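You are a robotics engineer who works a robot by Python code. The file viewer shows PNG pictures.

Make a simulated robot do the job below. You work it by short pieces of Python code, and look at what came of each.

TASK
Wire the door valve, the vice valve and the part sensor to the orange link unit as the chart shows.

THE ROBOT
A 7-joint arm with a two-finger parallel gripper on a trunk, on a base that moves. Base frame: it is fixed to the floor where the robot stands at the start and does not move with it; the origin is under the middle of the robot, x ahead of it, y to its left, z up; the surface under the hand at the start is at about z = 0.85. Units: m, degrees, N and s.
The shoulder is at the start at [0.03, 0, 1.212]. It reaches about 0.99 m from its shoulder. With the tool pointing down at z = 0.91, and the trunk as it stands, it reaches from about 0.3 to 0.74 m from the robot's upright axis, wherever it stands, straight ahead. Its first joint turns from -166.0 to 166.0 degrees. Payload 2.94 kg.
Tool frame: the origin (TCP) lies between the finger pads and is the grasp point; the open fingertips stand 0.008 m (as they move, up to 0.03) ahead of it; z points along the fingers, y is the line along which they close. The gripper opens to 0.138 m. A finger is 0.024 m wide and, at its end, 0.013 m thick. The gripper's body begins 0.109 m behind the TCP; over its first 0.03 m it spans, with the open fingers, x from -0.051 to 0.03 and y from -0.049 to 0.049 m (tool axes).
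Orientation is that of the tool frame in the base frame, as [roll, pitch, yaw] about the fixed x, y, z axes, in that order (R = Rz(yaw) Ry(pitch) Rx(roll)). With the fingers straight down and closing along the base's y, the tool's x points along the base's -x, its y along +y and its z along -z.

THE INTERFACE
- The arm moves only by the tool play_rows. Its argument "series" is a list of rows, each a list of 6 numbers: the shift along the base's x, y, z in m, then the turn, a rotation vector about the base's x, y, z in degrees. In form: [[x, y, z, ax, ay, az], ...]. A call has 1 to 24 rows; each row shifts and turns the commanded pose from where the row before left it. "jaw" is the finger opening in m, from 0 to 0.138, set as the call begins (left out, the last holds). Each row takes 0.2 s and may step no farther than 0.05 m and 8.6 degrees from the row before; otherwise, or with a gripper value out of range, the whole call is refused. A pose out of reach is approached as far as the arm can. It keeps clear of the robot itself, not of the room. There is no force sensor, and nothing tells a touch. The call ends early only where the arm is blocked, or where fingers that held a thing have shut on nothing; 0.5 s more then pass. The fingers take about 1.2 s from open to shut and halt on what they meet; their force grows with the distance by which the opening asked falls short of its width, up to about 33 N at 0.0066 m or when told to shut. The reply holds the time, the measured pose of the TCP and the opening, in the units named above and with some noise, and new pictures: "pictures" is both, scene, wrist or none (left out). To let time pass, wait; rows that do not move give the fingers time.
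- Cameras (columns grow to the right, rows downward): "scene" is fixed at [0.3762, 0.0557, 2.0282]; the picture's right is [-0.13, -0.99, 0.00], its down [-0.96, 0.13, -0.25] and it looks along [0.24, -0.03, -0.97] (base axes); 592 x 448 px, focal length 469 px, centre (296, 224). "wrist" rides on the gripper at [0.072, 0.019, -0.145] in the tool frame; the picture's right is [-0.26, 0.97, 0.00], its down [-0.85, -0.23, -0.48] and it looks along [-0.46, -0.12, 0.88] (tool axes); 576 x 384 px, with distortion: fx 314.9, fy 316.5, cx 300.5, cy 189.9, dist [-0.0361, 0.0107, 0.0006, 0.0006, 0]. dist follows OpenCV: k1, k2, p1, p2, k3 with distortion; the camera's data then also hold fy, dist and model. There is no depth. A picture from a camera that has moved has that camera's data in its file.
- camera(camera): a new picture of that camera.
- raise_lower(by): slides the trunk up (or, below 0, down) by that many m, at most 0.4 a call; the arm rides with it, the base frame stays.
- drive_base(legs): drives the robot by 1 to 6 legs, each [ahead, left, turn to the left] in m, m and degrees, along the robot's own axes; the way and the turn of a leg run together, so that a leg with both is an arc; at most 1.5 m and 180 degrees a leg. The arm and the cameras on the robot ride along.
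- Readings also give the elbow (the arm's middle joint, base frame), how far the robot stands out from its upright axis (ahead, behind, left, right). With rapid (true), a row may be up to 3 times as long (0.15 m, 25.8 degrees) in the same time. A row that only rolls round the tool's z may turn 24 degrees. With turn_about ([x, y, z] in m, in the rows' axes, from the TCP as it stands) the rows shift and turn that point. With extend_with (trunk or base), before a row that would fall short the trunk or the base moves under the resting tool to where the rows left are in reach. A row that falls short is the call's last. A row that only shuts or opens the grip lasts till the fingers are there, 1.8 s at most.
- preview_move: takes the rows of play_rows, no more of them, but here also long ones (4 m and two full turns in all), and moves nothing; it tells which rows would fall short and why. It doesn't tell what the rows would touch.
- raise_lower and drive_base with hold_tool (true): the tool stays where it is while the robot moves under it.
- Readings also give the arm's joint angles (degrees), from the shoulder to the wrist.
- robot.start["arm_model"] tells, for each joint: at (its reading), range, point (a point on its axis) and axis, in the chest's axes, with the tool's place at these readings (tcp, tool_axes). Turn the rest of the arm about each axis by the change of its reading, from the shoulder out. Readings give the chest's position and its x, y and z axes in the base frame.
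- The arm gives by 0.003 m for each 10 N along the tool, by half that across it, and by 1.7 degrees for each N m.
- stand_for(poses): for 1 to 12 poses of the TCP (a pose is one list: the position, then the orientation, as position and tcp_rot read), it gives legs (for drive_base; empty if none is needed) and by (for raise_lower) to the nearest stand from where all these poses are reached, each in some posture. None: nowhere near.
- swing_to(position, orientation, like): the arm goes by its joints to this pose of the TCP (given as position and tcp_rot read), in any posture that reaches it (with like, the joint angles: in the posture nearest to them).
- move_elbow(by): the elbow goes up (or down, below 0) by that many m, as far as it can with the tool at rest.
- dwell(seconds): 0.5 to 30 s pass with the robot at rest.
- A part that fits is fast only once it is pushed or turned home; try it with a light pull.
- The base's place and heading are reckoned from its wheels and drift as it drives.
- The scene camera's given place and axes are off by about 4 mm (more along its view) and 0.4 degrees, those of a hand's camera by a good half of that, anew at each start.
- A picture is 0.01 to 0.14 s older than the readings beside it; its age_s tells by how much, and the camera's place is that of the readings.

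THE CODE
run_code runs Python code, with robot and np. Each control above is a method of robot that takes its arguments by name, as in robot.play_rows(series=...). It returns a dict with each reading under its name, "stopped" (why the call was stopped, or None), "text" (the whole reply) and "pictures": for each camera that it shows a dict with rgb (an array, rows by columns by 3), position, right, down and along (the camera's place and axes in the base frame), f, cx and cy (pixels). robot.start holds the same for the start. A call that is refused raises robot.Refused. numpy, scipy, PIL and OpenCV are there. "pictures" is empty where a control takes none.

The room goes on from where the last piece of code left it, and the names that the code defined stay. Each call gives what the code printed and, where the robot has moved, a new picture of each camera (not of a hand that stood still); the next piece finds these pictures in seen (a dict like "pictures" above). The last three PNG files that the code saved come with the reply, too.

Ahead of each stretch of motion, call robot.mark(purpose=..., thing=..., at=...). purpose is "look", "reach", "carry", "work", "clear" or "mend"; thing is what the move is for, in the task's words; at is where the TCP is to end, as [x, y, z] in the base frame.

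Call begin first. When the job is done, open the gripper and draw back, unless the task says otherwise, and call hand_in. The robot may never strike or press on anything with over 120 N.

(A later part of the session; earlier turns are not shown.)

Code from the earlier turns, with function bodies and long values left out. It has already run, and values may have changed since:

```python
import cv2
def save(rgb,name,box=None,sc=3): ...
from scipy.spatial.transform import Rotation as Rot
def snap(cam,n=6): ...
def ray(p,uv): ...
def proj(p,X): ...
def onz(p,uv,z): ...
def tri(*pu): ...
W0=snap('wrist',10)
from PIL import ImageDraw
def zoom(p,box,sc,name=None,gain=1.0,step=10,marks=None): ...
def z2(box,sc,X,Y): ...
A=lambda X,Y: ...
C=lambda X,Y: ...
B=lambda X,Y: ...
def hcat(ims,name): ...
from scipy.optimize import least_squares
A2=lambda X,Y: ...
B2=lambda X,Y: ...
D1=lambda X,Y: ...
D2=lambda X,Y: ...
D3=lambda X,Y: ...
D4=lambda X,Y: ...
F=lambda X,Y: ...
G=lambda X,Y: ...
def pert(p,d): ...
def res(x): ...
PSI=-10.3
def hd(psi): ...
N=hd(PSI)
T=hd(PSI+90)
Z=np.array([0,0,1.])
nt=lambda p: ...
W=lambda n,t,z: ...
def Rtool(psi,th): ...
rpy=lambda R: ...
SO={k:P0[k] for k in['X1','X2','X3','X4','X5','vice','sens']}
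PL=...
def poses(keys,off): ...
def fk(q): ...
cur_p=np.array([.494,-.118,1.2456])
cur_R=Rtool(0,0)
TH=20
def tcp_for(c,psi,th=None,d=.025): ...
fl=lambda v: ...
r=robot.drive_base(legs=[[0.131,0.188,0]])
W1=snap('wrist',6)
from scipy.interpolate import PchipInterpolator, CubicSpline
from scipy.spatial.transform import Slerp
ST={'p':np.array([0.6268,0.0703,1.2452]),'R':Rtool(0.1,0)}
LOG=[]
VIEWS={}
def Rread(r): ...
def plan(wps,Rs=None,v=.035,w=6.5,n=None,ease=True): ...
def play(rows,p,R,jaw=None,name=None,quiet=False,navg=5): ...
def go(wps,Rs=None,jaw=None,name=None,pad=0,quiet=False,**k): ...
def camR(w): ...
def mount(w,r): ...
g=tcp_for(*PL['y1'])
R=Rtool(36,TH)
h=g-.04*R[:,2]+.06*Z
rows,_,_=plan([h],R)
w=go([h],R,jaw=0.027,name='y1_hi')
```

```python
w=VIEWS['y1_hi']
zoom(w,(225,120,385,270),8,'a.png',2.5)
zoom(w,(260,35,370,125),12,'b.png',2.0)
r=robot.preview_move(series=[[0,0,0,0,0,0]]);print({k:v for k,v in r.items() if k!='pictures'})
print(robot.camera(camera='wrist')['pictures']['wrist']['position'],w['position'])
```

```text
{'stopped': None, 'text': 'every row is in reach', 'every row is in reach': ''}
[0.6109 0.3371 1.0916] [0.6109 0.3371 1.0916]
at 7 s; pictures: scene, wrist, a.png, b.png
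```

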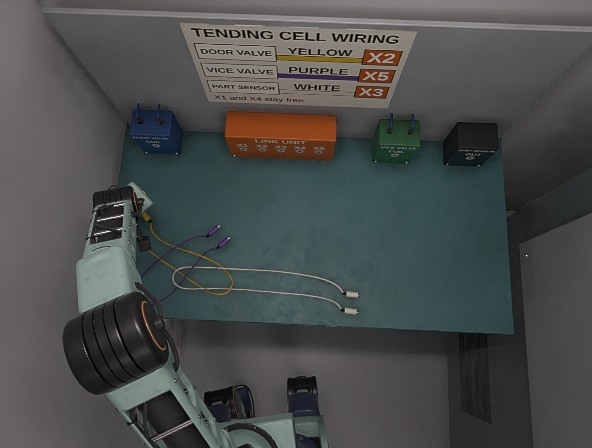

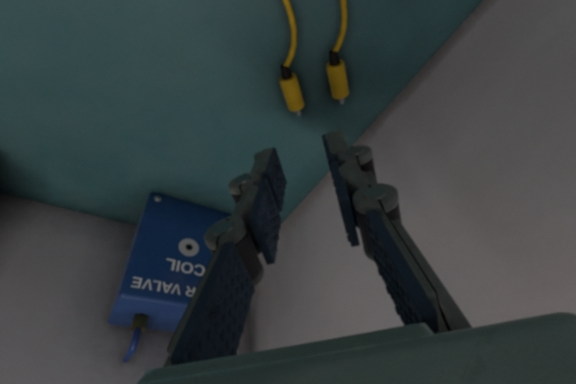

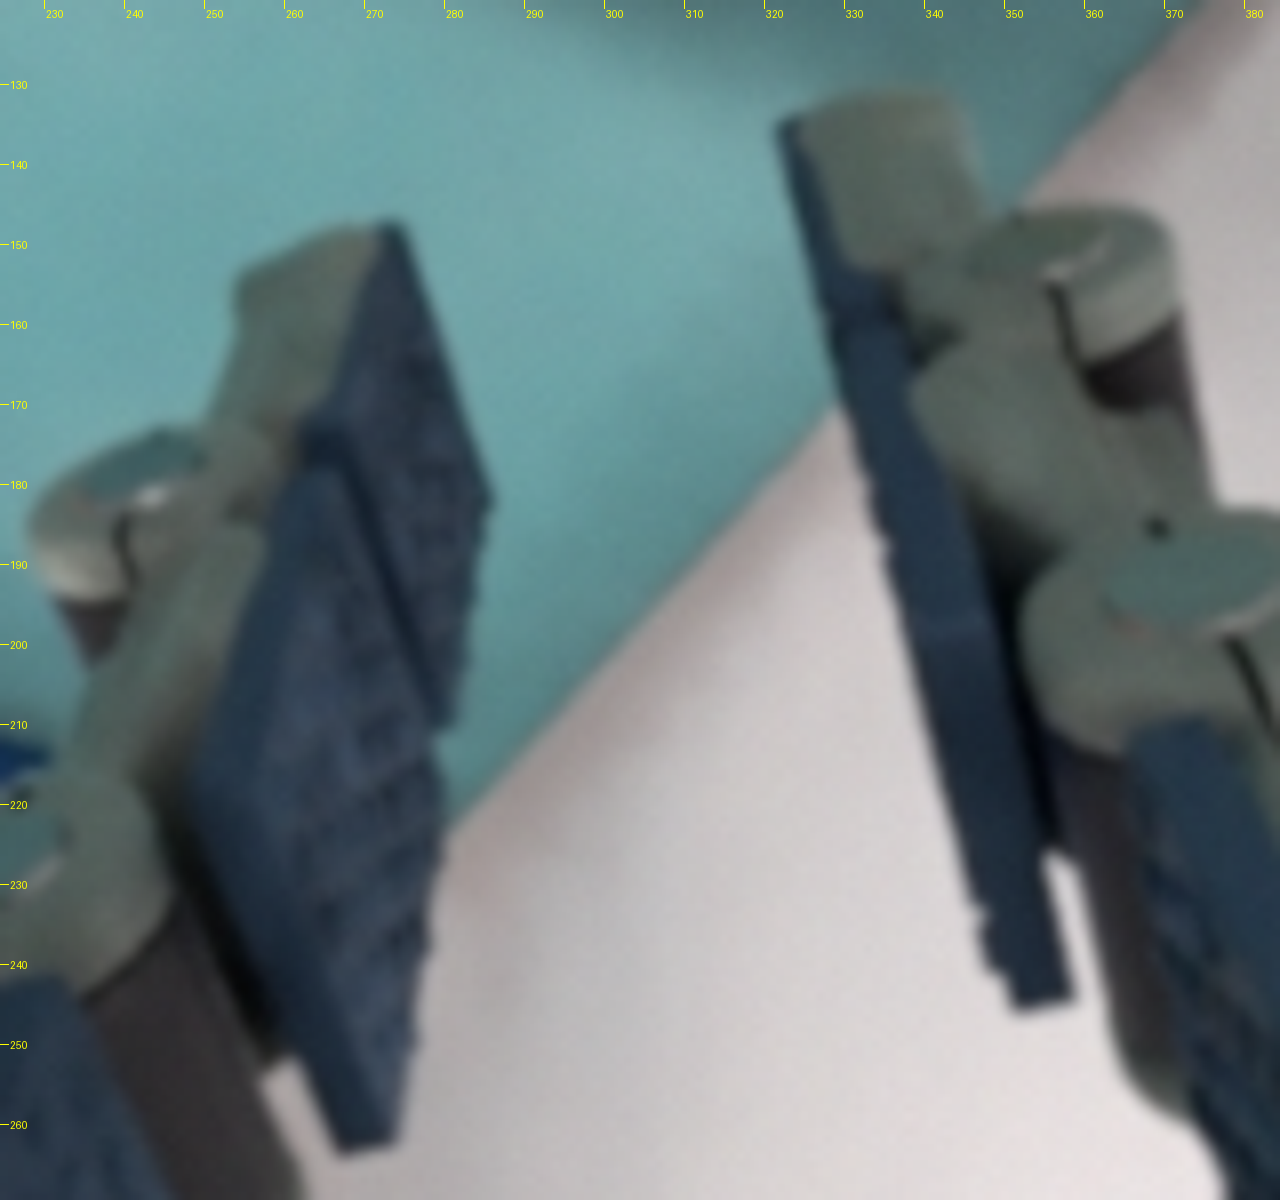

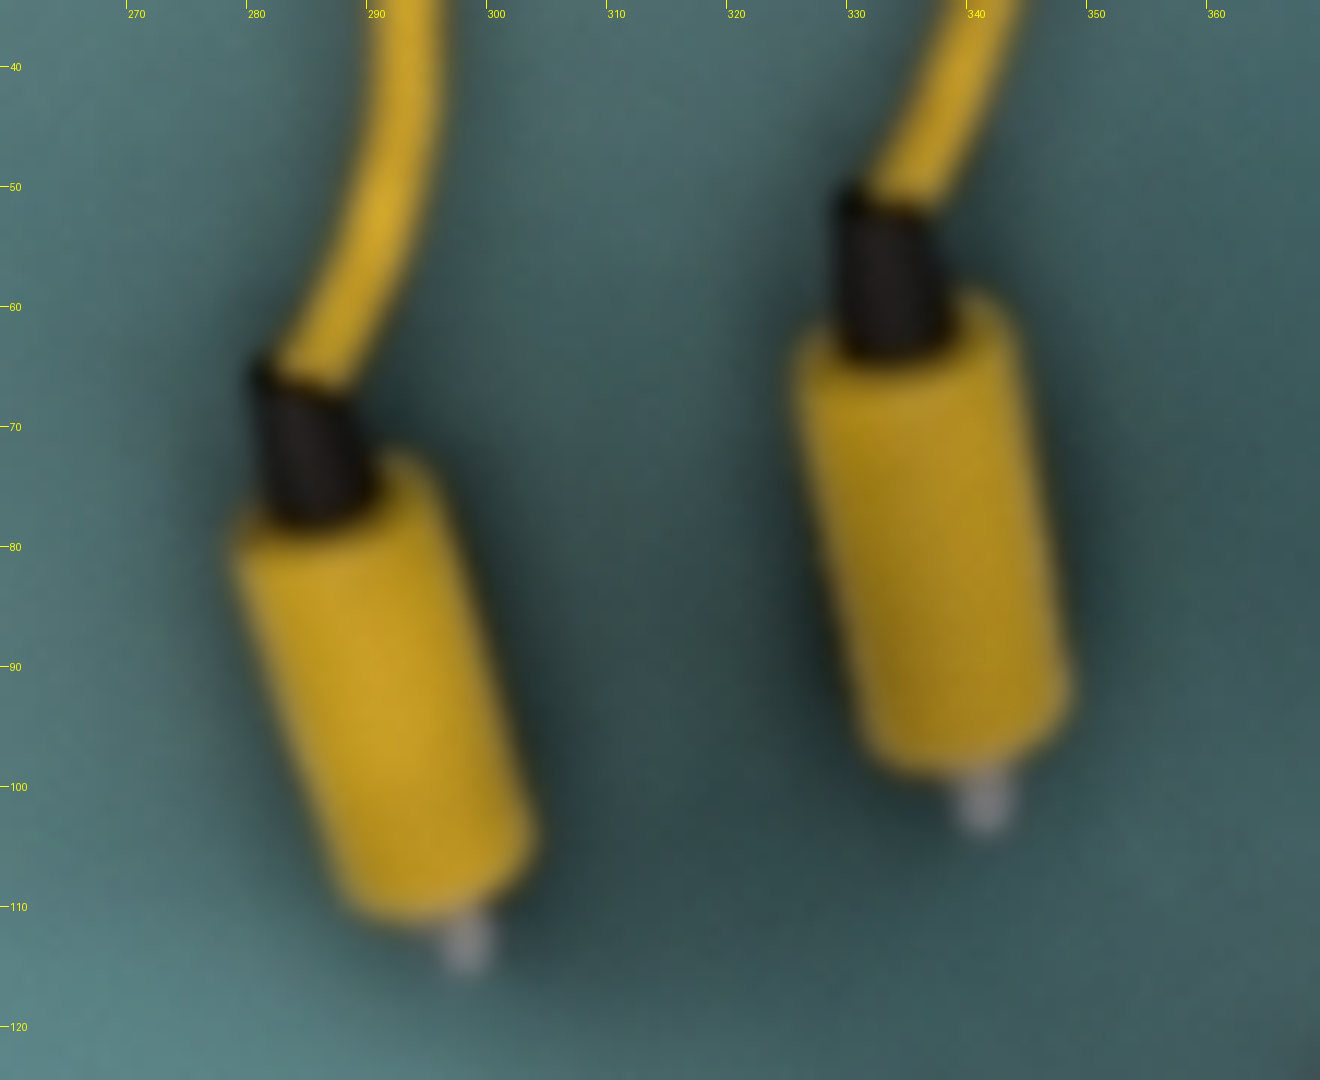

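```python
from scipy.ndimage import map_coordinates, gaussian_filter1d
hcat([zoom(W0,(140,175,205,265),10,None,2.2),zoom(W0,(420,110,485,200),10,None,2.2)],'a.png')
def samp(img,uv): return np.stack([map_coordinates(img[...,c],[uv[...,1],uv[...,0]],order=3,mode='nearest') for c in range(3)],-1)
RR=.0095
def ring_pts(c,r,m=48):
    a=np.linspace(0,2*np.pi,m,endpoint=False);return c+r*(np.outer(np.cos(a),T)+np.outer(np.sin(a),Z))
def fit_ring(w,c,uv0=None,rng=2.5):
    c0=proj(w,c)[0];E=proj(w,ring_pts(c,RR))-c0
    tg=np.roll(E,-1,0)-np.roll(E,1,0);nn=np.c_[tg[:,1],-tg[:,0]];nn/=np.linalg.norm(nn,axis=1)[:,None];nn*=np.sign((nn*E).sum(1))[:,None]
    img=w['rgb'];mn=img.min(2)
    if uv0 is None:
        best=None
        for du in np.arange(-9,9.1,.5):
            for dv in np.arange(-9,9.1,.5):
                q=c0+[du,dv];f=lambda s:map_coordinates(mn,(q+s*E).T[::-1],order=1).mean()
                sc=2*f(.65)-f(1.2)-f(.05)
                if best is None or sc>best[0]:best=(sc,q)
        uv0=best[1]
    x=np.r_[uv0,1.]
    for it in range(4):
        s=np.arange(-rng,rng+.01,.1);P=x[:2]+x[2]*E
        pr=samp(img,P[:,None]+s[None,:,None]*nn[:,None])@[.299,.587,.114]
        g=-np.gradient(gaussian_filter1d(pr,3,axis=1),axis=1);i=g.argmax(1);gm=g.max(1)
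        ok=(i>1)&(i<len(s)-2)&(gm>.45*np.median(gm));Q=P+s[i][:,None]*nn
        o=least_squares(lambda x:(((x[:2]+x[2]*E)-Q)*nn).sum(1)[ok],x,loss='cauchy',f_scale=.15);x=o.x
    return x[:2],x[2],float(np.median(abs(o.fun))),int(ok.sum())
for nm,ww,ks in[('W0',W0,['X1','X2','X3','X4','X5','vice','sens']),('W1',W1,['X1','X2','X3','X4','X5','sens']),('hi',w,['door'])]:
    for k in ks: print(nm,k,fit_ring(ww,SO[k],rng=1.5),proj(ww,SO[k]))
```

```text
W0 X1 (array([475.4854, 237.3873]), np.float64(1.0806159385591307), 0.10216542184625674, 48) [[475.3129 238.3146]]
W0 X2 (array([450.3994, 239.2061]), np.float64(1.0811765271317597), 0.09406374734344748, 48) [[450.2077 240.2396]]
W0 X3 (array([425.4429, 241.0297]), np.float64(1.0804144591697256), 0.09680038281976179, 48) [[425.1977 242.0841]]
W0 X4 (array([400.2529, 242.8463]), np.float64(1.0981962552510764), 0.09237240876873787, 48) [[400.0037 243.8656]]
W0 X5 (array([375.2263, 244.571 ]), np.float64(1.0821232452337501), 0.09761810909245783, 48) [[374.9938 245.5956]]
W0 vice (array([275.0244, 251.5323]), np.float64(1.1146700304697887), 0.010178483963224802, 48) [[274.9786 252.3817]]
W0 sens (array([180.1359, 257.6759]), np.float64(1.1110929928806652), 0.10903021966888946, 48) [[179.9138 258.4433]]
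W1 X1 (array([365.9879, 202.251 ]), np.float64(1.0934197478944034), 0.11552955656420366, 48) [[366.6159 201.8256]]
W1 X2 (array([339.0715, 204.1137]), np.float64(1.0913318057067027), 0.09771161238269846, 45) [[339.6836 203.8632]]
W1 X3 (array([312.262 , 206.1562]), np.float64(1.0881391120504345), 0.09769613163616159, 48) [[312.9605 205.8125]]
W1 X4 (array([285.5571, 208.1422]), np.float64(1.1094950547799334), 0.09723196589193916, 48) [[286.1644 207.6921]]
W1 X5 (array([259.0159, 209.9572]), np.float64(1.0892520192463706), 0.10508689594365922, 46) [[259.7172 209.5215]]
W1 sens (array([ 57.9408, 224.2227]), np.float64(1.116587584943256), 0.20240837764702874, 48) [[ 58.2401 223.3708]]
hi door (array([188.4613, 246.8193]), np.float64(1.1035064296827592), 0.05000809385244056, 48) [[191.0969 246.6291]]
at 7 s; pictures: a.png
```

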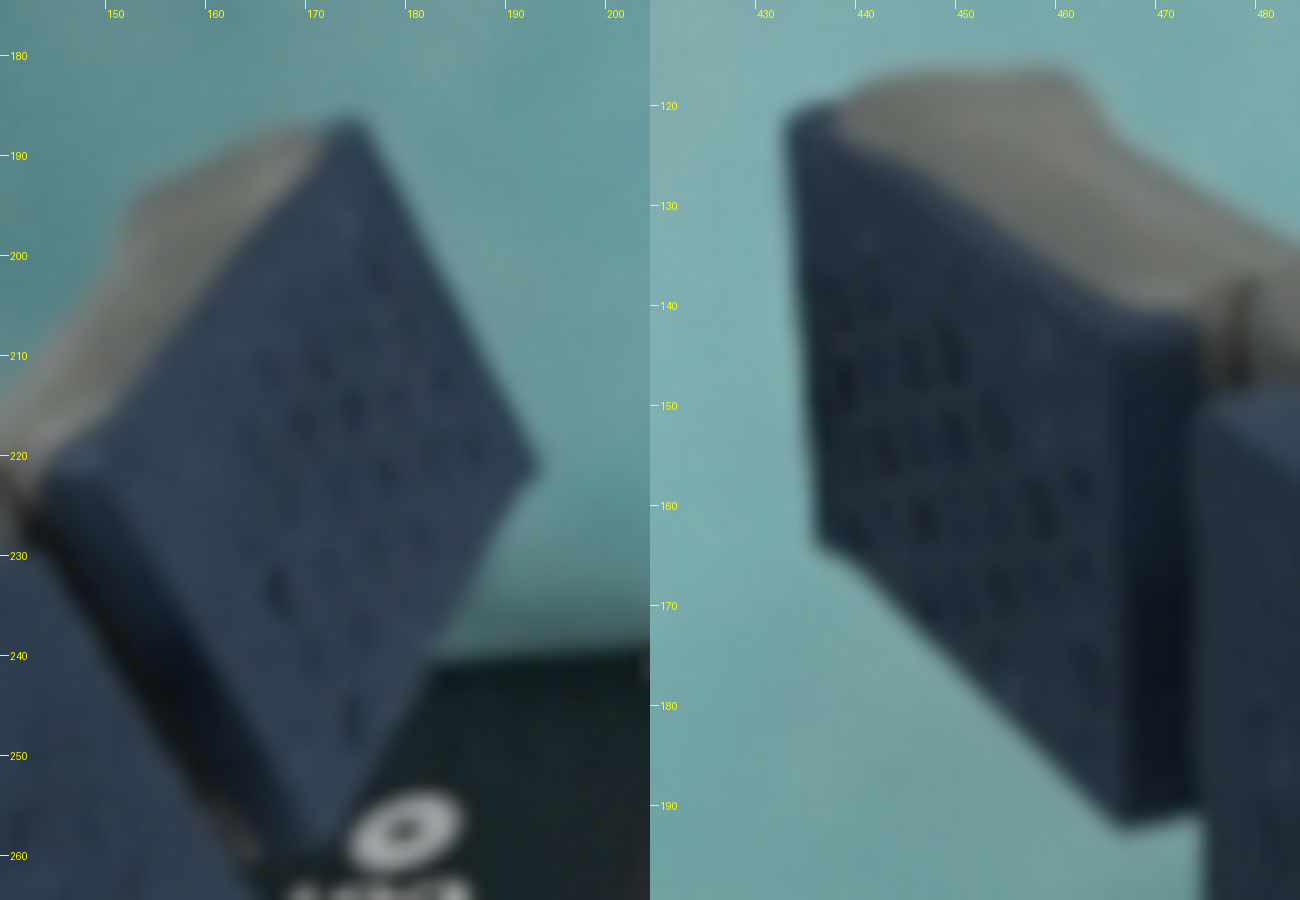

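```python
RR=.0104
ms=[mount(W0,robot.start),mount(W1,W1['r']),mount(w,w['r'])]
M0p=np.mean([m[0] for m in ms],0);M0R=Rot.from_rotvec(np.mean([m[1] for m in ms],0),degrees=True).as_matrix()
print(M0p,M0R.T)
def mkcam(p,R):
    q={k:W0[k] for k in['f','fy','cx','cy','dist']};q.update(position=p,right=R[:,0],down=R[:,1],along=R[:,2]);return q
TC0=mkcam(M0p,M0R)
fo=[(1,-1,z2((140,175),10,357,112)),(-1,-1,z2((140,175),10,546,465)),(1,1,z2((420,110),10,782-650,112)),(-1,1,z2((420,110),10,814-650,545))]
fc=[(1,-1,z2((225,120),8,402,216)),(-1,-1,z2((225,120),8,497,495)),(1,1,z2((225,120),8,774,120))]
def ony(c,uv,y):
    o,d=ray(c,uv);return o+d*(y-o[1])/d[1]
def onx(c,uv,y):
    o,d=ray(c,uv);return o+d*(y-o[0])/d[0]
for sx,sy,uv in fo:print(ony(TC0,uv,sy*.069),onx(TC0,uv,sx*.012))
for sx,sy,uv in fc:print(onx(TC0,uv,sx*.012))
def rf(x):
    c=pert(TC0,x[:6]);hw,zo,zc,dy=x[6:10]
    r=list(x[:3]/.002)+list(x[3:6]/np.radians(.25))+[(hw-.0118)/.0004,(zo-.008)/.0006,dy/.0005]
    for sx,sy,uv in fo:r+=list((proj(c,[sx*hw,sy*(.069+dy),zo])[0]-uv)/.4)
    for sx,sy,uv in fc:r+=list((proj(c,[sx*hw,sy*(.01355+dy),zc])[0]-uv)/.4)
    return r
o=least_squares(rf,np.r_[np.zeros(6),.012,.008,.028,0],x_scale=.001);print(o.cost,o.x[:3],np.degrees(o.x[3:6]),o.x[6:],np.round(o.fun,1))
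print(np.sqrt(np.diag(np.linalg.inv(o.jac.T@o.jac))))
```

```text
[ 0.0725  0.0189 -0.1466] [[-0.261   0.9653 -0.0008]
 [-0.8488 -0.2299 -0.4761]
 [-0.4598 -0.1236  0.8794]]
[ 0.0129 -0.069   0.0069] [ 0.012  -0.0703  0.0092]
[-0.0119 -0.069   0.0077] [-0.012  -0.0691  0.008 ]
[0.0152 0.069  0.0005] [0.012  0.0718 0.0087]
[-0.0081  0.069   0.0005] [-0.012   0.0714  0.0077]
[ 0.012  -0.0133  0.0308]
[-0.012  -0.0129  0.0305]
[0.012  0.0153 0.0307]
3.427207345132377 [-0.0012 -0.0011  0.0023] [ 0.0852 -0.0323 -0.0118] [0.012  0.0078 0.0297 0.0004] [-0.6 -0.6  1.2  0.3 -0.1 -0.   0.4 -0.3  0.7  1.2  0.2 -0.8  0.1  0.1  0.2 -0.1 -0.2  0.4 -0.5 -0.6  0.8 -0.3 -0.4]
[0.0006 0.0007 0.0008 0.0035 0.004  0.002  0.0001 0.0006 0.0008 0.0002]
at 7 s; pictures: none, as the robot has not moved
```

```python
dM=o.x[:6].copy()
def toolpose(w):
    R=camR(w)@M0R.T;R=Rot.from_matrix(R).as_matrix();return w['position']-R@M0p,R
def truecam(w,pose=None):
    p,R=pose if pose is not None else w.get('pose',None) or toolpose(w)
    c=pert(TC0,dM);q=mkcam(p+R@c['position'],R@camR(c));q['rgb']=w['rgb'];return q
def axes_of(a):
    a=a/np.linalg.norm(a);u=np.cross(Z,a);u/=np.linalg.norm(u);return a,u,np.cross(a,u)
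def circ(c,a,r,m=72):
    a,u,v=axes_of(a);t=np.linspace(0,2*np.pi,m,endpoint=False);return c+r*(np.outer(np.cos(t),u)+np.outer(np.sin(t),v))
def avec(psi,pit=0):return hd(psi)*np.cos(np.radians(pit))+Z*np.sin(np.radians(pit))
def sil(cam,c,a,r,L):
    v=cam['position']-c;vp=v-(v@a)*a;D=np.linalg.norm(vp);e=vp/D;f=np.cross(a,e);al=np.arccos(r/D)
    P=[];Tg=[];lab=[]
    for sg in(1,-1):
        for s in np.linspace(-.4,.4,14):P.append(c+s*L*a+r*(np.cos(al)*e+sg*np.sin(al)*f));Tg.append(a);lab.append(0 if sg>0 else 1)
    for end in(1,-1):
        far=((v-end*L/2*a)@a)*end<0
        for t in np.radians([-60,-52,-44,-36,-28,28,36,44,52,60] if (far and end>0) else [-66,-58,-50,50,58,66]):
            sg=1 if far else -1
            P.append(c+end*L/2*a+(r-.0004)*(sg*np.cos(t)*e+np.sin(t)*f));Tg.append(-sg*np.sin(t)*e+np.cos(t)*f);lab.append(2 if end>0 else 3)
    P=np.array(P);U=proj(cam,P);tg=proj(cam,P+1e-4*np.array(Tg))-U
    nn=np.c_[tg[:,1],-tg[:,0]];nn/=np.linalg.norm(nn,axis=1)[:,None];nn*=np.sign((nn*(U-proj(cam,c))).sum(1))[:,None]
    return U,nn,np.array(lab)
CW={'y':np.array([1,.3,-.6]),'p':np.array([.8,-1.2,.6]),'w':np.array([.6,.3,.1])}
def edges(cam,c,a,r,L,col,rng):
    U,nn,lab=sil(cam,c,a,r,L);s=np.arange(-rng,rng+.01,.1)
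    pr=samp(cam['rgb'],U[:,None]+s[None,:,None]*nn[:,None])@CW[col]
    g=-np.gradient(gaussian_filter1d(pr,5,axis=1),axis=1);i=g.argmax(1);gm=g.max(1)
    return U+s[i][:,None]*nn,nn,(i>1)&(i<len(s)-2)&(gm>.35*np.median(gm)),lab
def fit_table(cam,c,psi,col,r=.0074,L=.028,rngs=(5,3,2,1.5)):
    x=np.r_[c[0],c[1],psi,r,L];z=c[2]
    for rng in rngs:
        Q,nn,ok,lab=edges(cam,np.r_[x[:2],z],avec(x[2]),x[3],x[4],col,rng)
        f=lambda x:np.r_[((sil(cam,np.r_[x[:2],z],avec(x[2]),x[3],x[4])[0]-Q)*nn).sum(1)[ok],(x[3]-r)*100,(x[4]-L)*100]
        o=least_squares(f,x,loss='soft_l1',f_scale=.25,x_scale=[.001,.001,1,.001,.001]);x=o.x
    return np.r_[x[:2],z],x[2],x[3],x[4],float(np.median(abs(o.fun)))
def draw_plug(cam,c,a,r,L,sc=10,half=40,gain=2,lp=.008,extra=None,cen=None):
    u=proj(cam,c)[0] if cen is None else cen;x0,y0=int(max(0,u[0]-half)),int(max(0,u[1]-half))
    im=zoom(cam,(x0,y0,x0+2*half,y0+2*half),sc,None,gain);d=ImageDraw.Draw(im)
    pts=[circ(c+a*L/2,a,r,36),circ(c-a*L/2,a,r,36),circ(c+a*(L/2+lp),a,.002,12)]
    U=np.r_[proj(cam,np.concatenate(pts)),sil(cam,c,a,r,L)[0][:28]]
    for UU,col in[(U,(255,0,0))]+([(proj(cam,extra),(0,255,0))] if extra is not None else []):
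        for p in UU:
            X,Y=(p-[x0,y0]+.5)*sc;d.ellipse([X-1,Y-1,X+1,Y+1],fill=col)
    return im
ims=[]
for k in['y1','y2']:
    obs=[]
    for v in[W1,w]:
        cam=truecam(v);f=fit_table(cam,np.array(PL[k][0]),36,'y');print(k,f);obs.append((cam,proj(cam,f[0])[0]))
    print(tri(*obs))
    ims.append(draw_plug(cam,f[0],avec(f[1]),f[2],f[3]))
hcat(ims,'a.png')
cam=truecam(w);o_,d_=ray(cam,fit_ring(w,SO['door'])[0]);print(nt(o_+d_*(.825-o_@N)/(d_@N)))
for k in['X1','X3','X5','sens']:print(k,nt(tri(*[(truecam(v),fit_ring(v,SO[k],rng=1.5)[0]) for v in(W0,W1)])[0]))
```

```text
y1 (array([0.7353, 0.3986, 0.8582]), np.float64(35.650515439982556), np.float64(0.006826359407389275), np.float64(0.02370263028665114), 0.08360061693024748)
Traceback (most recent call last):
  File "code14", line 52, in <module>
    cam=truecam(v);f=fit_table(cam,np.array(PL[k][0]),36,'y');print(k,f);obs.append((cam,proj(cam,f[0])[0]))
                     ~~~~~~~~~^^^^^^^^^^^^^^^^^^^^^^^^^^^^^^^
  File "code14", line 37, in fit_table
    o=least_squares(f,x,loss='soft_l1',f_scale=.25,x_scale=[.001,.001,1,.001,.001]);x=o.x
  File "code14", line 36, in <lambda>
    f=lambda x:np.r_[((sil(cam,np.r_[x[:2],z],avec(x[2]),x[3],x[4])[0]-Q)*nn).sum(1)[ok],(x[3]-r)*100,(x[4]-L)*100]
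                       ~~~~~~~~~~~~~~~~~~~~~~~~~~~~~~~~~~~~~~~~~~~~~~~^~
ValueError: operands could not be broadcast together with shapes (40,2) (44,2)
at 7 s; pictures: none, as the robot has not moved
```

```python
def sil(cam,c,a,r,L):
    v=cam['position']-c;vp=v-(v@a)*a;D=np.linalg.norm(vp);e=vp/D;f=np.cross(a,e);al=np.arccos(r/D)
    P=[];Tg=[];lab=[]
    for sg in(1,-1):
        for s in np.linspace(-.4,.4,14):P.append(c+s*L*a+r*(np.cos(al)*e+sg*np.sin(al)*f));Tg.append(a);lab.append(0 if sg>0 else 1)
    for end in(1,-1):
        far=((v-end*L/2*a)@a)*end<0
        for t in np.radians([-60,-52,-44,-36,-28,28,36,44,52,60] if end>0 else [-66,-58,-50,50,58,66]):
            sg=1 if far else -1
            P.append(c+end*L/2*a+(r-.0004)*(sg*np.cos(t)*e+np.sin(t)*f));Tg.append(-sg*np.sin(t)*e+np.cos(t)*f);lab.append(2 if end>0 else 3)
    P=np.array(P);U=proj(cam,P);tg=proj(cam,P+1e-4*np.array(Tg))-U
    nn=np.c_[tg[:,1],-tg[:,0]];nn/=np.linalg.norm(nn,axis=1)[:,None];nn*=np.sign((nn*(U-proj(cam,c))).sum(1))[:,None]
    return U,nn,np.array(lab)
def blob(cam,c,col,rad=.014):
    u=proj(cam,c)[0];px=cam['f']/((c-cam['position'])@cam['along']);m=cam['rgb']@CW[col]
    yy,xx=np.mgrid[:m.shape[0],:m.shape[1]]
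    k=max(3,int(.008*px))|1
    for i in range(4):
        roi=(xx-u[0])**2+(yy-u[1])**2<(rad*1.4*px)**2
        th=(np.percentile(m[roi],95)+np.percentile(m[roi],25))/2
        b=cv2.morphologyEx((m>th).astype(np.uint8),cv2.MORPH_OPEN,cv2.getStructuringElement(cv2.MORPH_ELLIPSE,(k,k)))>0
        b&=roi;u=np.array([xx[b].mean(),yy[b].mean()])
    return onz(cam,u,c[2])
ims=[]
for k in['y1','y2']:
    obs=[]
    for v in[W1,w]:
        cam=truecam(v);c=blob(cam,np.array(PL[k][0]),'y');f=fit_table(cam,c,36,'y',rngs=(3,2,1.5));print(k,c,f);obs.append((cam,proj(cam,f[0])[0]))
    print(tri(*obs))
    ims.append(draw_plug(cam,f[0],avec(f[1]),f[2],f[3]))
hcat(ims,'a.png')
cam=truecam(w);o_,d_=ray(cam,fit_ring(w,SO['door'])[0]);print(nt(o_+d_*(.825-o_@N)/(d_@N)))
for k in['X1','X3','X5','sens']:print(k,nt(tri(*[(truecam(v),fit_ring(v,SO[k],rng=1.5)[0]) for v in(W0,W1)])[0]))
```

```text
y1 [0.7354 0.3991 0.8582] (array([0.7353, 0.3987, 0.8582]), np.float64(35.64403684332233), np.float64(0.006826627645728454), np.float64(0.023721031557926164), 0.08596888568059544)
y1 [0.7361 0.4009 0.8582] (array([0.7345, 0.3998, 0.8582]), np.float64(35.82085761474331), np.float64(0.007026952353046841), np.float64(0.027789243683349424), 0.01778103515458497)
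(array([0.7365, 0.4009, 0.8543]), [3.158558507000024e-05, 3.15855850701448e-05])
y2 [0.7129 0.4303 0.8582] (array([0.7124, 0.4296, 0.8582]), np.float64(35.890335684691394), np.float64(0.006783600296450623), np.float64(0.02423970608149515), 0.0727993636676188)
y2 [0.7133 0.4318 0.8582] (array([0.7118, 0.4306, 0.8582]), np.float64(36.002310673004736), np.float64(0.007101983637086827), np.float64(0.028057648802922778), 0.01926985712220406)
(array([0.7137, 0.4324, 0.8539]), [4.355829043139738e-05, 4.3558290431674186e-05])
[0.825  0.5029 0.9098]
X1 [0.8252 0.2786 0.9067]
X3 [0.8249 0.1826 0.9077]
X5 [0.825  0.0866 0.9079]
sens [ 0.8259 -0.2974  0.9082]
at 7 s; pictures: a.png
```

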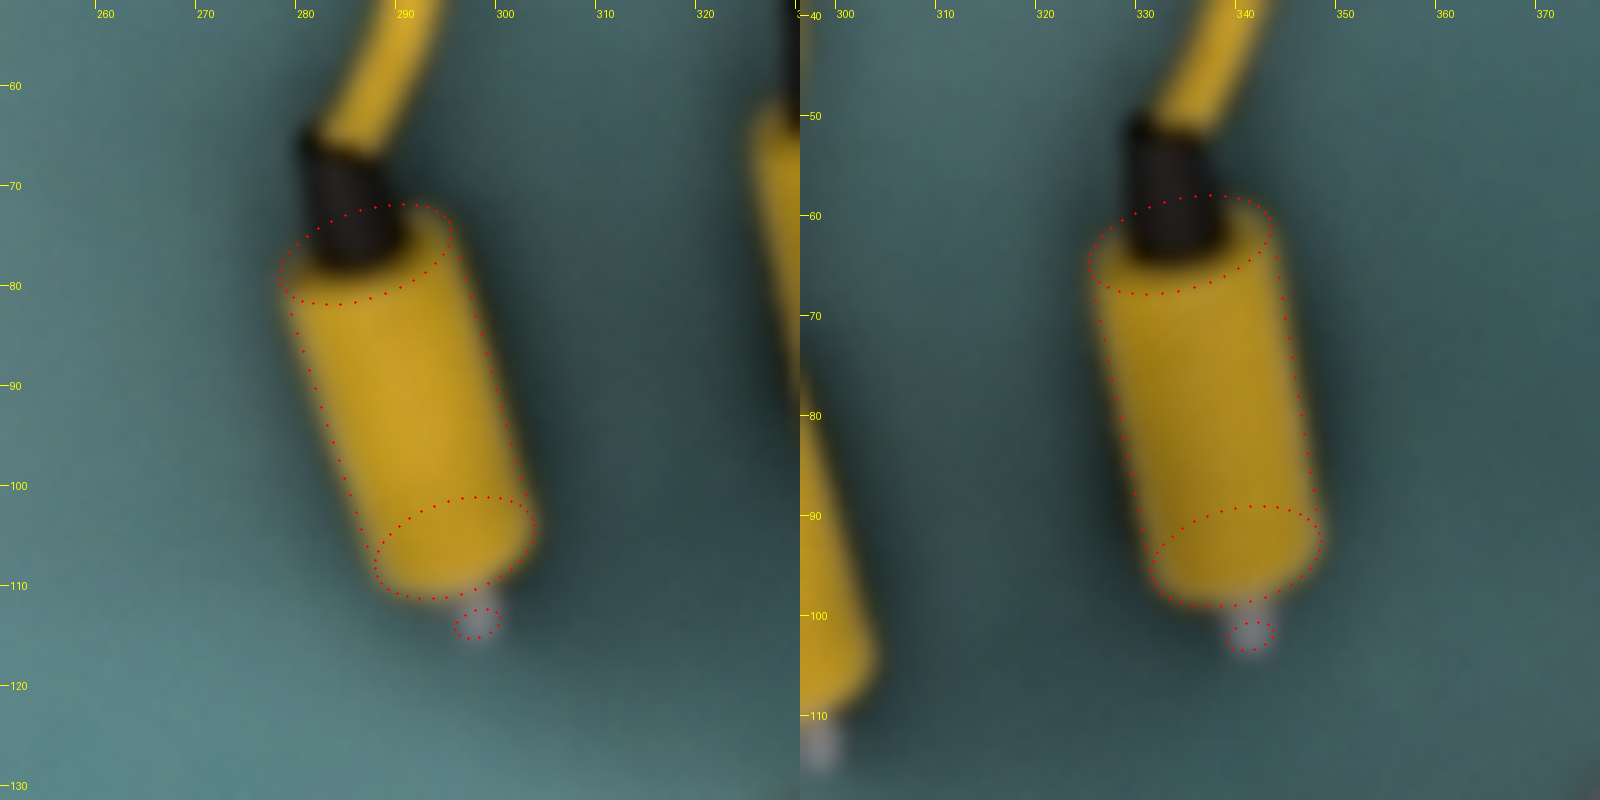

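```python
PR,PLn,PIN=.00705,.028,.0083
CT=np.array([-.00126,0,.02865])
def off(w):
    p,R=toolpose(w);return p-w['cp'],Rot.from_matrix(R@w['cR'].T).as_rotvec(degrees=True)
print([ (nt(a)*1000,nt(b)) for a,b in map(off,[W1,w])])
c=np.array([.7351,.4001,.857]);R=Rtool(35.85,TH)
g=c-R@CT-off(w)[0]
w2=go([g+.022*Z],R,name='y1_lo',v=.025);print([nt(a) for a in off(w2)],mount(w2,w2['r']))
for k in['y1','y2']:
    obs=[]
    for v in[w,w2]:
        cam=truecam(v);c0=c if k=='y1' else np.array([.7123,.4311,.857]);f=fit_table(cam,c0,36,'y',PR,PLn,rngs=(4,3,2,1.5));print(k,f);obs.append((cam,proj(cam,f[0])[0]))
    print(tri(*obs))
zoom(w2,(0,0,576,384),3,'a.png',1.8,step=50,marks=proj(truecam(w2),[c,W(.825,.5029,.9098)]))
```

```text
[(array([ 0.4223,  0.0638, -0.3395]), array([-0.0733, -0.0619,  0.0307])), (array([ 1.0449,  0.642 , -1.1732]), array([-0.1705,  0.1666,  0.0066]))]
y1_lo rows 5 t 8.3 stopped None open 0.0271 err ntz mm [-0.4  0.7  0.4] rot [-0.21  0.07  0.02]
  q [-14.0, 47.1, 4.1, 98.8, 12.8, 16.0, -31.3] elbow [0.3861 0.3371 1.4305] chest [0.1329, 0.1885, 1.2116]
[array([ 0.    ,  0.0015, -0.0008]), array([-0.155 ,  0.2085,  0.2262])] (array([ 0.072 ,  0.0184, -0.1453]), array([-20.0715, -25.7321, 102.6171]))
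y1 (array([0.735 , 0.4001, 0.857 ]), np.float64(35.82277268975669), np.float64(0.007063332787295375), np.float64(0.02814373312174814), 0.009757905561825455)
y1 (array([0.7339, 0.4002, 0.857 ]), np.float64(36.31960439898781), np.float64(0.007139907729985096), np.float64(0.02772762458195602), 0.08796456139303377)
(array([0.7372, 0.4016, 0.8524]), [0.0003566629371734302, 0.00035666293717339607])
y2 (array([0.7123, 0.4311, 0.857 ]), np.float64(35.924069518220215), np.float64(0.007137007443075558), np.float64(0.028207976289710265), 0.008762242047882621)
y2 (array([0.7112, 0.4311, 0.857 ]), np.float64(36.090070720612815), np.float64(0.007137758497428489), np.float64(0.027852232575749442), 0.050069207752017876)
(array([0.7132, 0.4325, 0.854 ]), [0.00043032679053492086, 0.0004303267905346875])
at 8 s; pictures: scene, wrist, a.png
```

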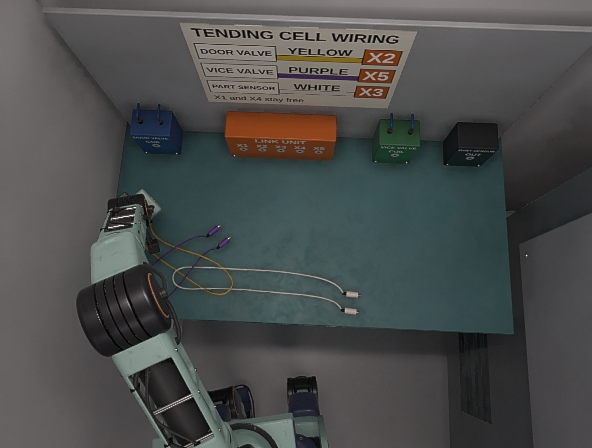

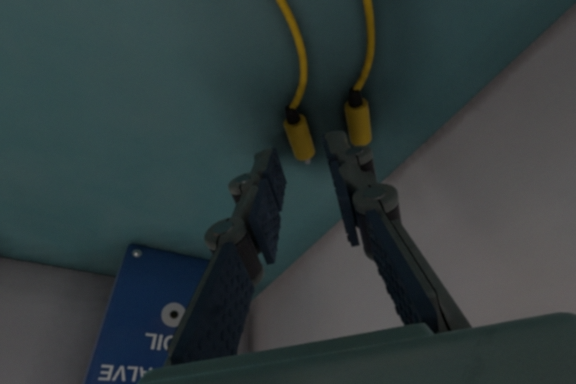

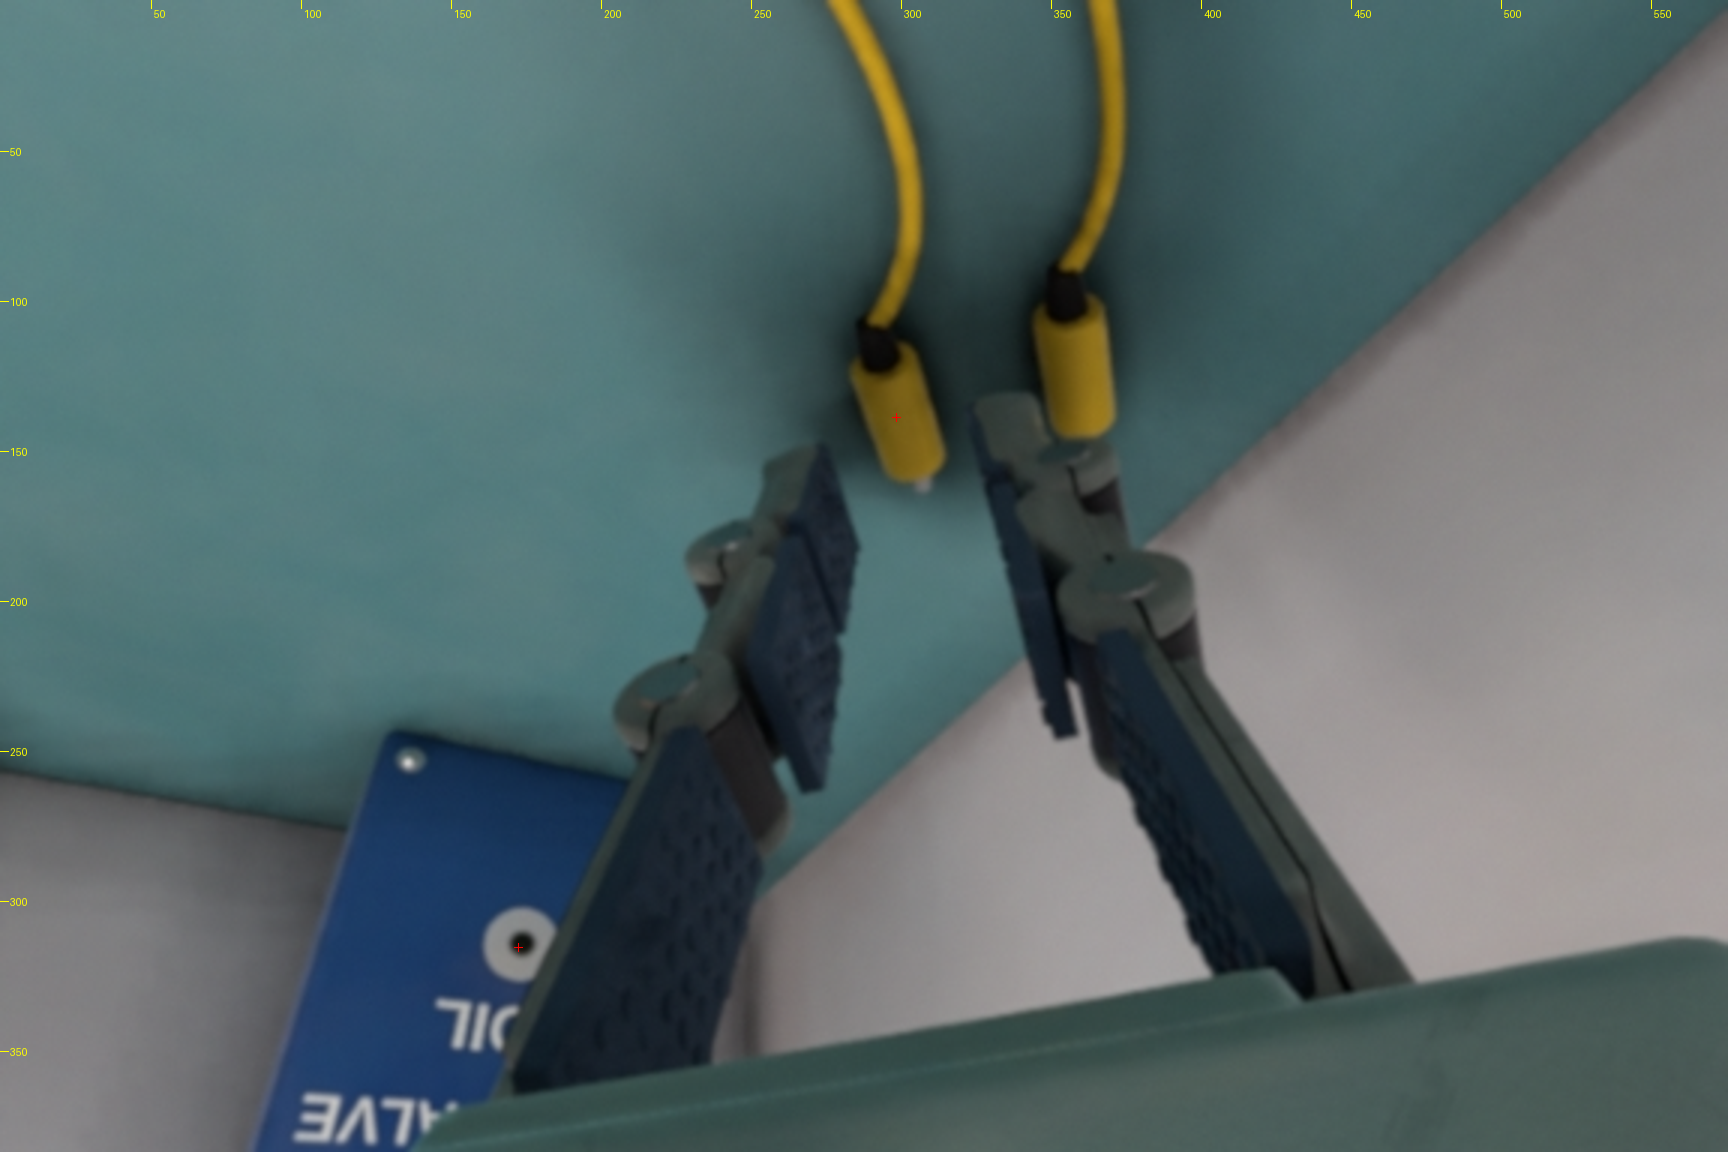

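```python
W0.update(r={k:v for k,v in robot.start.items() if k!='pictures'},cp=None,cR=None,stand=0);VIEWS['v0']=W0
OBS={}   # (view,landmark)->(uv,sig,angular size or None,relsig)
LM={k:SO[k]+W(0,-.002,0) for k in SO}
LM.update({'y1':np.array([.7351,.4001,.857]),'y2':np.array([.7123,.4311,.857])})
for k in['p1','p2','w1','w2']:LM[k]=np.array(PL[k][0])+[0,-.002,-.001]
YAW={k:PL[k][1] for k in PL}
KIND={k:('sock' if k in SO else 'plug') for k in LM}
def add_sock(v,k,uv0=None,size=True,sig=.15):
    cam=truecam(VIEWS[v]);D=np.linalg.norm(LM[k]-cam['position']);px=RR*315/D
    uv,sc,rs,n=fit_ring(cam,LM[k],uv0,rng=1.5 if px<8 else 2.5)
    OBS[v,k]=(uv,sig,RR*sc/D if(size and px>9) else None,.07/px);print(' ',v,k,uv.round(2),round(sc,4),round(rs,3),n,'pred',proj(cam,LM[k])[0].round(2))
def add_plug(v,k,size=True,sig=.25,useblob=True):
    cam=truecam(VIEWS[v]);c=blob(cam,LM[k],k[0]) if useblob else LM[k]
    f=fit_table(cam,c,YAW[k],k[0],PR,PLn,rngs=(4,3,2,1.5));D=np.linalg.norm(f[0]-cam['position']);px=PR*315/D
    OBS[v,k]=(proj(cam,f[0])[0],sig,f[2]/D if(size and px>7) else None,.1/px);print(' ',v,k,f[0],np.round(f[1:],5))
    if px>7:YAW[k]=f[1]
    return f
def add_screw(v,k,uv0,sig=.35):
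    im=VIEWS[v]['rgb'].min(2);u=np.array(uv0,float);yy,xx=np.mgrid[:im.shape[0],:im.shape[1]]
    cam=truecam(VIEWS[v]);o_,d_=ray(cam,u);X=o_+d_*(.8245-o_@N)/(d_@N);rad=.0045*315/np.linalg.norm(X-o_)+1
    for i in range(3):
        roi=(xx-u[0])**2+(yy-u[1])**2<rad**2;b=np.percentile(im[roi],20);wt=np.clip(im[roi]-b,0,(np.percentile(im[roi],75)-b));u=np.array([(xx[roi]*wt).sum(),(yy[roi]*wt).sum()])/wt.sum()
    OBS[v,k]=(u,sig,None,None)
    if k not in LM:LM[k]=X;KIND[k]='screw'
for k in['X1','X2','X3','X4','X5','vice','sens']:add_sock('v0',k)
for k in['X1','X2','X3','X4','X5','sens']:add_sock('v1',k)
add_sock('y1_hi','door');add_sock('y1_lo','door')
for v,k in[('v0','w1'),('v0','w2'),('v0','p2'),('v1','p1'),('v1','p2'),('v1','y1'),('v1','y2'),('y1_hi','y1'),('y1_hi','y2'),('y1_lo','y1'),('y1_lo','y2')]:add_plug(v,k,sig=.35 if v[0]=='v' else .2)
add_screw('v0','sL',C(1254,112));add_screw('v0','sR',C(148,194));add_screw('v0','sv1',B2(1410,139));add_screw('v0','ss1',B2(601,195))
add_screw('v1','sL',G(1133,565));add_screw('v1','sR',G(741,595));add_screw('v1','sv1',G(556,608));add_screw('v1','ss1',G(280,629))
add_screw('y1_hi','sd',G(472,596));add_screw('y1_lo','sd',G(410,760))
from scipy.sparse import lil_matrix
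Kd=W0['dist']
def fproj(c):
    x=c[:,0]/c[:,2];y=c[:,1]/c[:,2];r2=x*x+y*y;k=1+Kd[0]*r2+Kd[1]*r2*r2
    return np.c_[W0['f']*(x*k+2*Kd[2]*x*y+Kd[3]*(r2+2*x*x))+W0['cx'],W0['fy']*(y*k+Kd[2]*(r2+2*y*y)+2*Kd[3]*x*y)+W0['cy']]
GL={}
def BA(verbose=True,cur=1):
    global dM
    vs=sorted({v for v,k in OBS});ks=sorted({k for v,k in OBS});nv=len(vs)
    vi=np.array([vs.index(v) for v,k in OBS]);ki=np.array([ks.index(k) for v,k in OBS])
    uv=np.array([o[0] for o in OBS.values()]);sg=np.array([o[1] for o in OBS.values()])
    hs=np.array([o[2] is not None for o in OBS.values()]);an=np.array([o[2] or 1 for o in OBS.values()]);rs=np.array([o[3] or 1 for o in OBS.values()])
    ty=np.array([0 if KIND[k]=='sock' else 1+'ypw'.find(k[0]) for v,k in OBS])
    V=[VIEWS[v] for v in vs];st=np.array([w.get('stand',1) for w in V])
    pc=np.array([toolpose(w)[0] for w in V]);Rc=Rot.from_matrix([toolpose(w)[1] for w in V])
    pr=np.array([w['r']['position'] for w in V]);er=(Rot.from_matrix([Rread(w['r']) for w in V])*Rc.inv()).as_rotvec()
    hc=np.array([w['cp'] is not None and not w.get('contact') for w in V]);pk=np.array([w['cp'] if h else np.zeros(3) for w,h in zip(V,hc)]);ek=(Rot.from_matrix([w['cR'] if h else np.eye(3) for w,h in zip(V,hc)])*Rc.inv()).as_rotvec()
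    kind=np.array([KIND[k] for k in ks]);so=kind=='sock';pl=kind=='plug';sc=kind=='screw';xi=[ks.index(f'X{i}') for i in range(1,6)]
    rd=np.radians
    def un(x):return x[:6],x[6:10],x[10:14],x[14:20],x[20:32].reshape(4,3),x[32:56].reshape(4,6),x[56:62],x[62:62+6*nv].reshape(-1,6),x[62+6*nv:].reshape(-1,3)
    def f(x,full=False):
        m,fg,sz,g,so_,co,cb,dv,X=un(x)
        p=pc+dv[:,:3];R=(Rot.from_rotvec(dv[:,3:])*Rc).as_matrix()
        cp=p+R@(M0p+m[:3]);cR=R@(Rot.from_rotvec(m[3:]).as_matrix()@M0R)
        s=so_[st[vi]];Y=X[ki];Y=Y+np.c_[s[:,0]-s[:,2]*(Y[:,1]-.1),s[:,1]+s[:,2]*(Y[:,0]-.1),0*s[:,0]]
        c=np.einsum('nij,ni->nj',cR[vi],Y-cp[vi]);e=(fproj(c)-uv)
        es=(sz[ty]/np.linalg.norm(c,axis=1)/an-1)/rs
        if full:return e,es,p,R
        nn=hd(PSI+np.degrees(g[3]))
        return np.concatenate([(e/sg[:,None]).ravel(),es[hs],rf(np.r_[m,fg]),(sz-[RR,PR,PR,PR])/.0005,
          ((dv[:,:3]-R@cb[:3])/.0005).ravel(),((dv[:,3:]-R@cb[3:])/rd(.1)).ravel(),cb[:3]/.001,cb[3:]/rd(.1),((p-pr)/.0005).ravel(),((dv[:,3:]-er)/rd(.1)).ravel(),
          ((p-pk-co[st,:3])[hc]/.0004).ravel(),((dv[:,3:]-ek-co[st,3:])[hc]/rd(.1)).ravel(),(co/.003).ravel(),
          (so_/np.where(np.arange(4)==cur,1e-5,1)[:,None]/[.003,.003,rd(.3)]).ravel(),
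          (X[so,2]-g[0])/.0002,(X[pl,2]-g[1])/.0002,(X[sc,2]-g[2])/.0003,(X[so]@nn-g[4])/.0002,(X[sc]@nn-g[4]-g[5])/.0003,[g[5]/.001],np.diff(X[xi]@T,2)/.00005])
    x0=np.r_[dM,.012,.008,.0297,.0004,RR,PR,PR,PR,.908,.857,.859,0,.825,0,np.zeros(12+24+6+6*nv),np.concatenate([LM[k] for k in ks])]
    o=least_squares(f,x0,x_scale=.001,loss='soft_l1',f_scale=2.5,max_nfev=25);x=o.x
    sd=np.sqrt(np.diag(np.linalg.inv(o.jac.T@o.jac)));m,fg,sz,g,so_,co,cb,dv,X=un(x);S=un(sd)
    e,es,p,R=f(x,True);dM=m.copy()
    for i,v in enumerate(vs):VIEWS[v]['pose']=(p[i],R[i])
    for i,k in enumerate(ks):LM[k]=X[i].copy()
    GL.update(g=g,sz=sz,co=co,fg=fg,so=so_,cb=cb)
    print('BA cost',round(o.cost,1),'dof',len(o.fun)-len(x),'mount',(m[:3]*1e3).round(2),np.degrees(m[3:]).round(2),'tip',fg[2].round(4),'sizes',(sz*1e3).round(2))
    print(' zsock,zplug,zscrew',g[:3],'sd',S[3][:3],'yaw',round(PSI+np.degrees(g[3]),2),'n',g[4].round(4),'cmd off',(nt(co[cur,:3])*1e3).round(2),np.degrees(nt(co[cur,3:])).round(2))
    for (vk,ee,s_,h,q) in zip(OBS,e,sg,hs,es):
        if np.abs(ee).max()>2.5*s_ or(h and abs(q)>2.5):print('  outlier',vk,ee.round(2),round(q,1) if h else '')
    if verbose:
        for i,k in enumerate(ks):print('  ',k,nt(X[i]),S[8][i])
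BA()
zoom(w2,(100,230,220,340),10,'a.png',2.2)
```

```text
v0 X1 [475.48 237.37] 0.9806 0.097 48 pred [475.81 238.41]
  v0 X2 [450.42 239.2 ] 0.9822 0.119 48 pred [450.57 240.32]
  v0 X3 [425.44 241.03] 0.9816 0.099 48 pred [425.43 242.15]
  v0 X4 [400.26 242.84] 0.9978 0.097 48 pred [400.11 243.91]
  v0 X5 [375.24 244.57] 0.9873 0.102 48 pred [374.98 245.62]
  v0 vice [275.03 251.53] 1.015 0.01 48 pred [274.53 252.34]
  v0 sens [180.13 257.67] 1.0108 0.151 48 pred [179.14 258.33]
  v1 X1 [366.   202.24] 0.9956 0.119 48 pred [366.57 201.64]
  v1 X2 [339.07 204.11] 0.9921 0.098 45 pred [339.5  203.66]
  v1 X3 [312.23 206.17] 0.9845 0.12 48 pred [312.64 205.6 ]
  v1 X4 [285.57 208.14] 1.0067 0.096 48 pred [285.73 207.46]
  v1 X5 [259.02 209.95] 0.9905 0.101 46 pred [259.16 209.28]
  v1 sens [ 57.94 224.22] 1.0193 0.214 48 pred [ 57.04 223.01]
  y1_hi door [188.47 246.8 ] 0.9958 0.004 48 pred [189.3  246.11]
  y1_lo door [173.44 314.04] 0.981 0.087 43 pred [173.46 314.3 ]
  v0 w1 [ 0.4635 -0.0934  0.8572] [-105.1373    0.0069    0.0284    0.0374]
  v0 w2 [ 0.4239 -0.0828  0.8572] [-104.7785    0.0068    0.0288    0.0178]
  v0 p2 [0.6355 0.2074 0.8572] [-55.8374   0.0061   0.0256   0.0499]
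  v1 p1 [0.6724 0.2288 0.8572] [-56.2197   0.0066   0.0273   0.0306]
  v1 p2 [0.6384 0.206  0.8572] [-56.3915   0.0065   0.0266   0.0971]
  v1 y1 [0.7357 0.3994 0.857 ] [35.6715  0.0068  0.0238  0.0985]
  v1 y2 [0.7128 0.4304 0.857 ] [35.9145  0.0068  0.0243  0.0202]
  y1_hi y1 [0.735  0.4001 0.857 ] [35.8124  0.0071  0.0281  0.0049]
  y1_hi y2 [0.7123 0.4311 0.857 ] [35.9723  0.0072  0.0282  0.0124]
  y1_lo y1 [0.7338 0.4002 0.857 ] [36.2997  0.0071  0.0277  0.0935]
  y1_lo y2 [0.7112 0.4311 0.857 ] [36.1075  0.0071  0.0278  0.0501]
BA cost 31.4 dof 106 mount [-1.04 -1.38  2.57] [ 0.01 -0.1  -0.02] tip 0.0297 sizes [10.2   7.14  7.05  7.05]
 zsock,zplug,zscrew [0.9106 0.8571 0.8633] sd [0.001  0.0018 0.0012] yaw -10.14 n 0.8246 cmd off [ 0.38  0.56 -0.37] [-0.12  0.09  0.02]
   X1 [0.8239 0.2781 0.9106] [0.0012 0.0006 0.001 ]
   X2 [0.824  0.2304 0.9106] [0.0012 0.0006 0.001 ]
   X3 [0.8241 0.1827 0.9106] [0.0012 0.0006 0.001 ]
   X4 [0.8243 0.135  0.9106] [0.0012 0.0006 0.001 ]
   X5 [0.8244 0.0873 0.9106] [0.0013 0.0007 0.001 ]
   door [0.8233 0.5024 0.9106] [0.0013 0.0005 0.0009]
   p1 [0.6201 0.3461 0.8571] [0.0012 0.0007 0.0018]
   p2 [0.5907 0.318  0.8572] [0.0011 0.0007 0.0018]
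   sL [0.8219 0.3086 0.8632] [0.0015 0.0008 0.0013]
   sR [0.8225 0.0566 0.8632] [0.0015 0.0009 0.0013]
   sd [0.8218 0.4618 0.8635] [0.0015 0.0006 0.0012]
   sens [ 0.8254 -0.2947  0.9106] [0.0016 0.0014 0.001 ]
   ss1 [ 0.8239 -0.2535  0.8634] [0.0017 0.0015 0.0013]
   sv1 [ 0.8232 -0.0643  0.8633] [0.0016 0.0011 0.0013]
   vice [ 0.8249 -0.1058  0.9106] [0.0014 0.001  0.001 ]
   w1 [ 0.4757 -0.0088  0.8571] [0.0012 0.001  0.0018]
   w2 [ 0.4348 -0.0055  0.8571] [0.0011 0.001  0.0018]
   y1 [0.6513 0.525  0.8571] [0.0012 0.0007 0.0018]
   y2 [0.6234 0.5515 0.8571] [0.0011 0.0009 0.0018]
at 8 s; pictures: a.png
```

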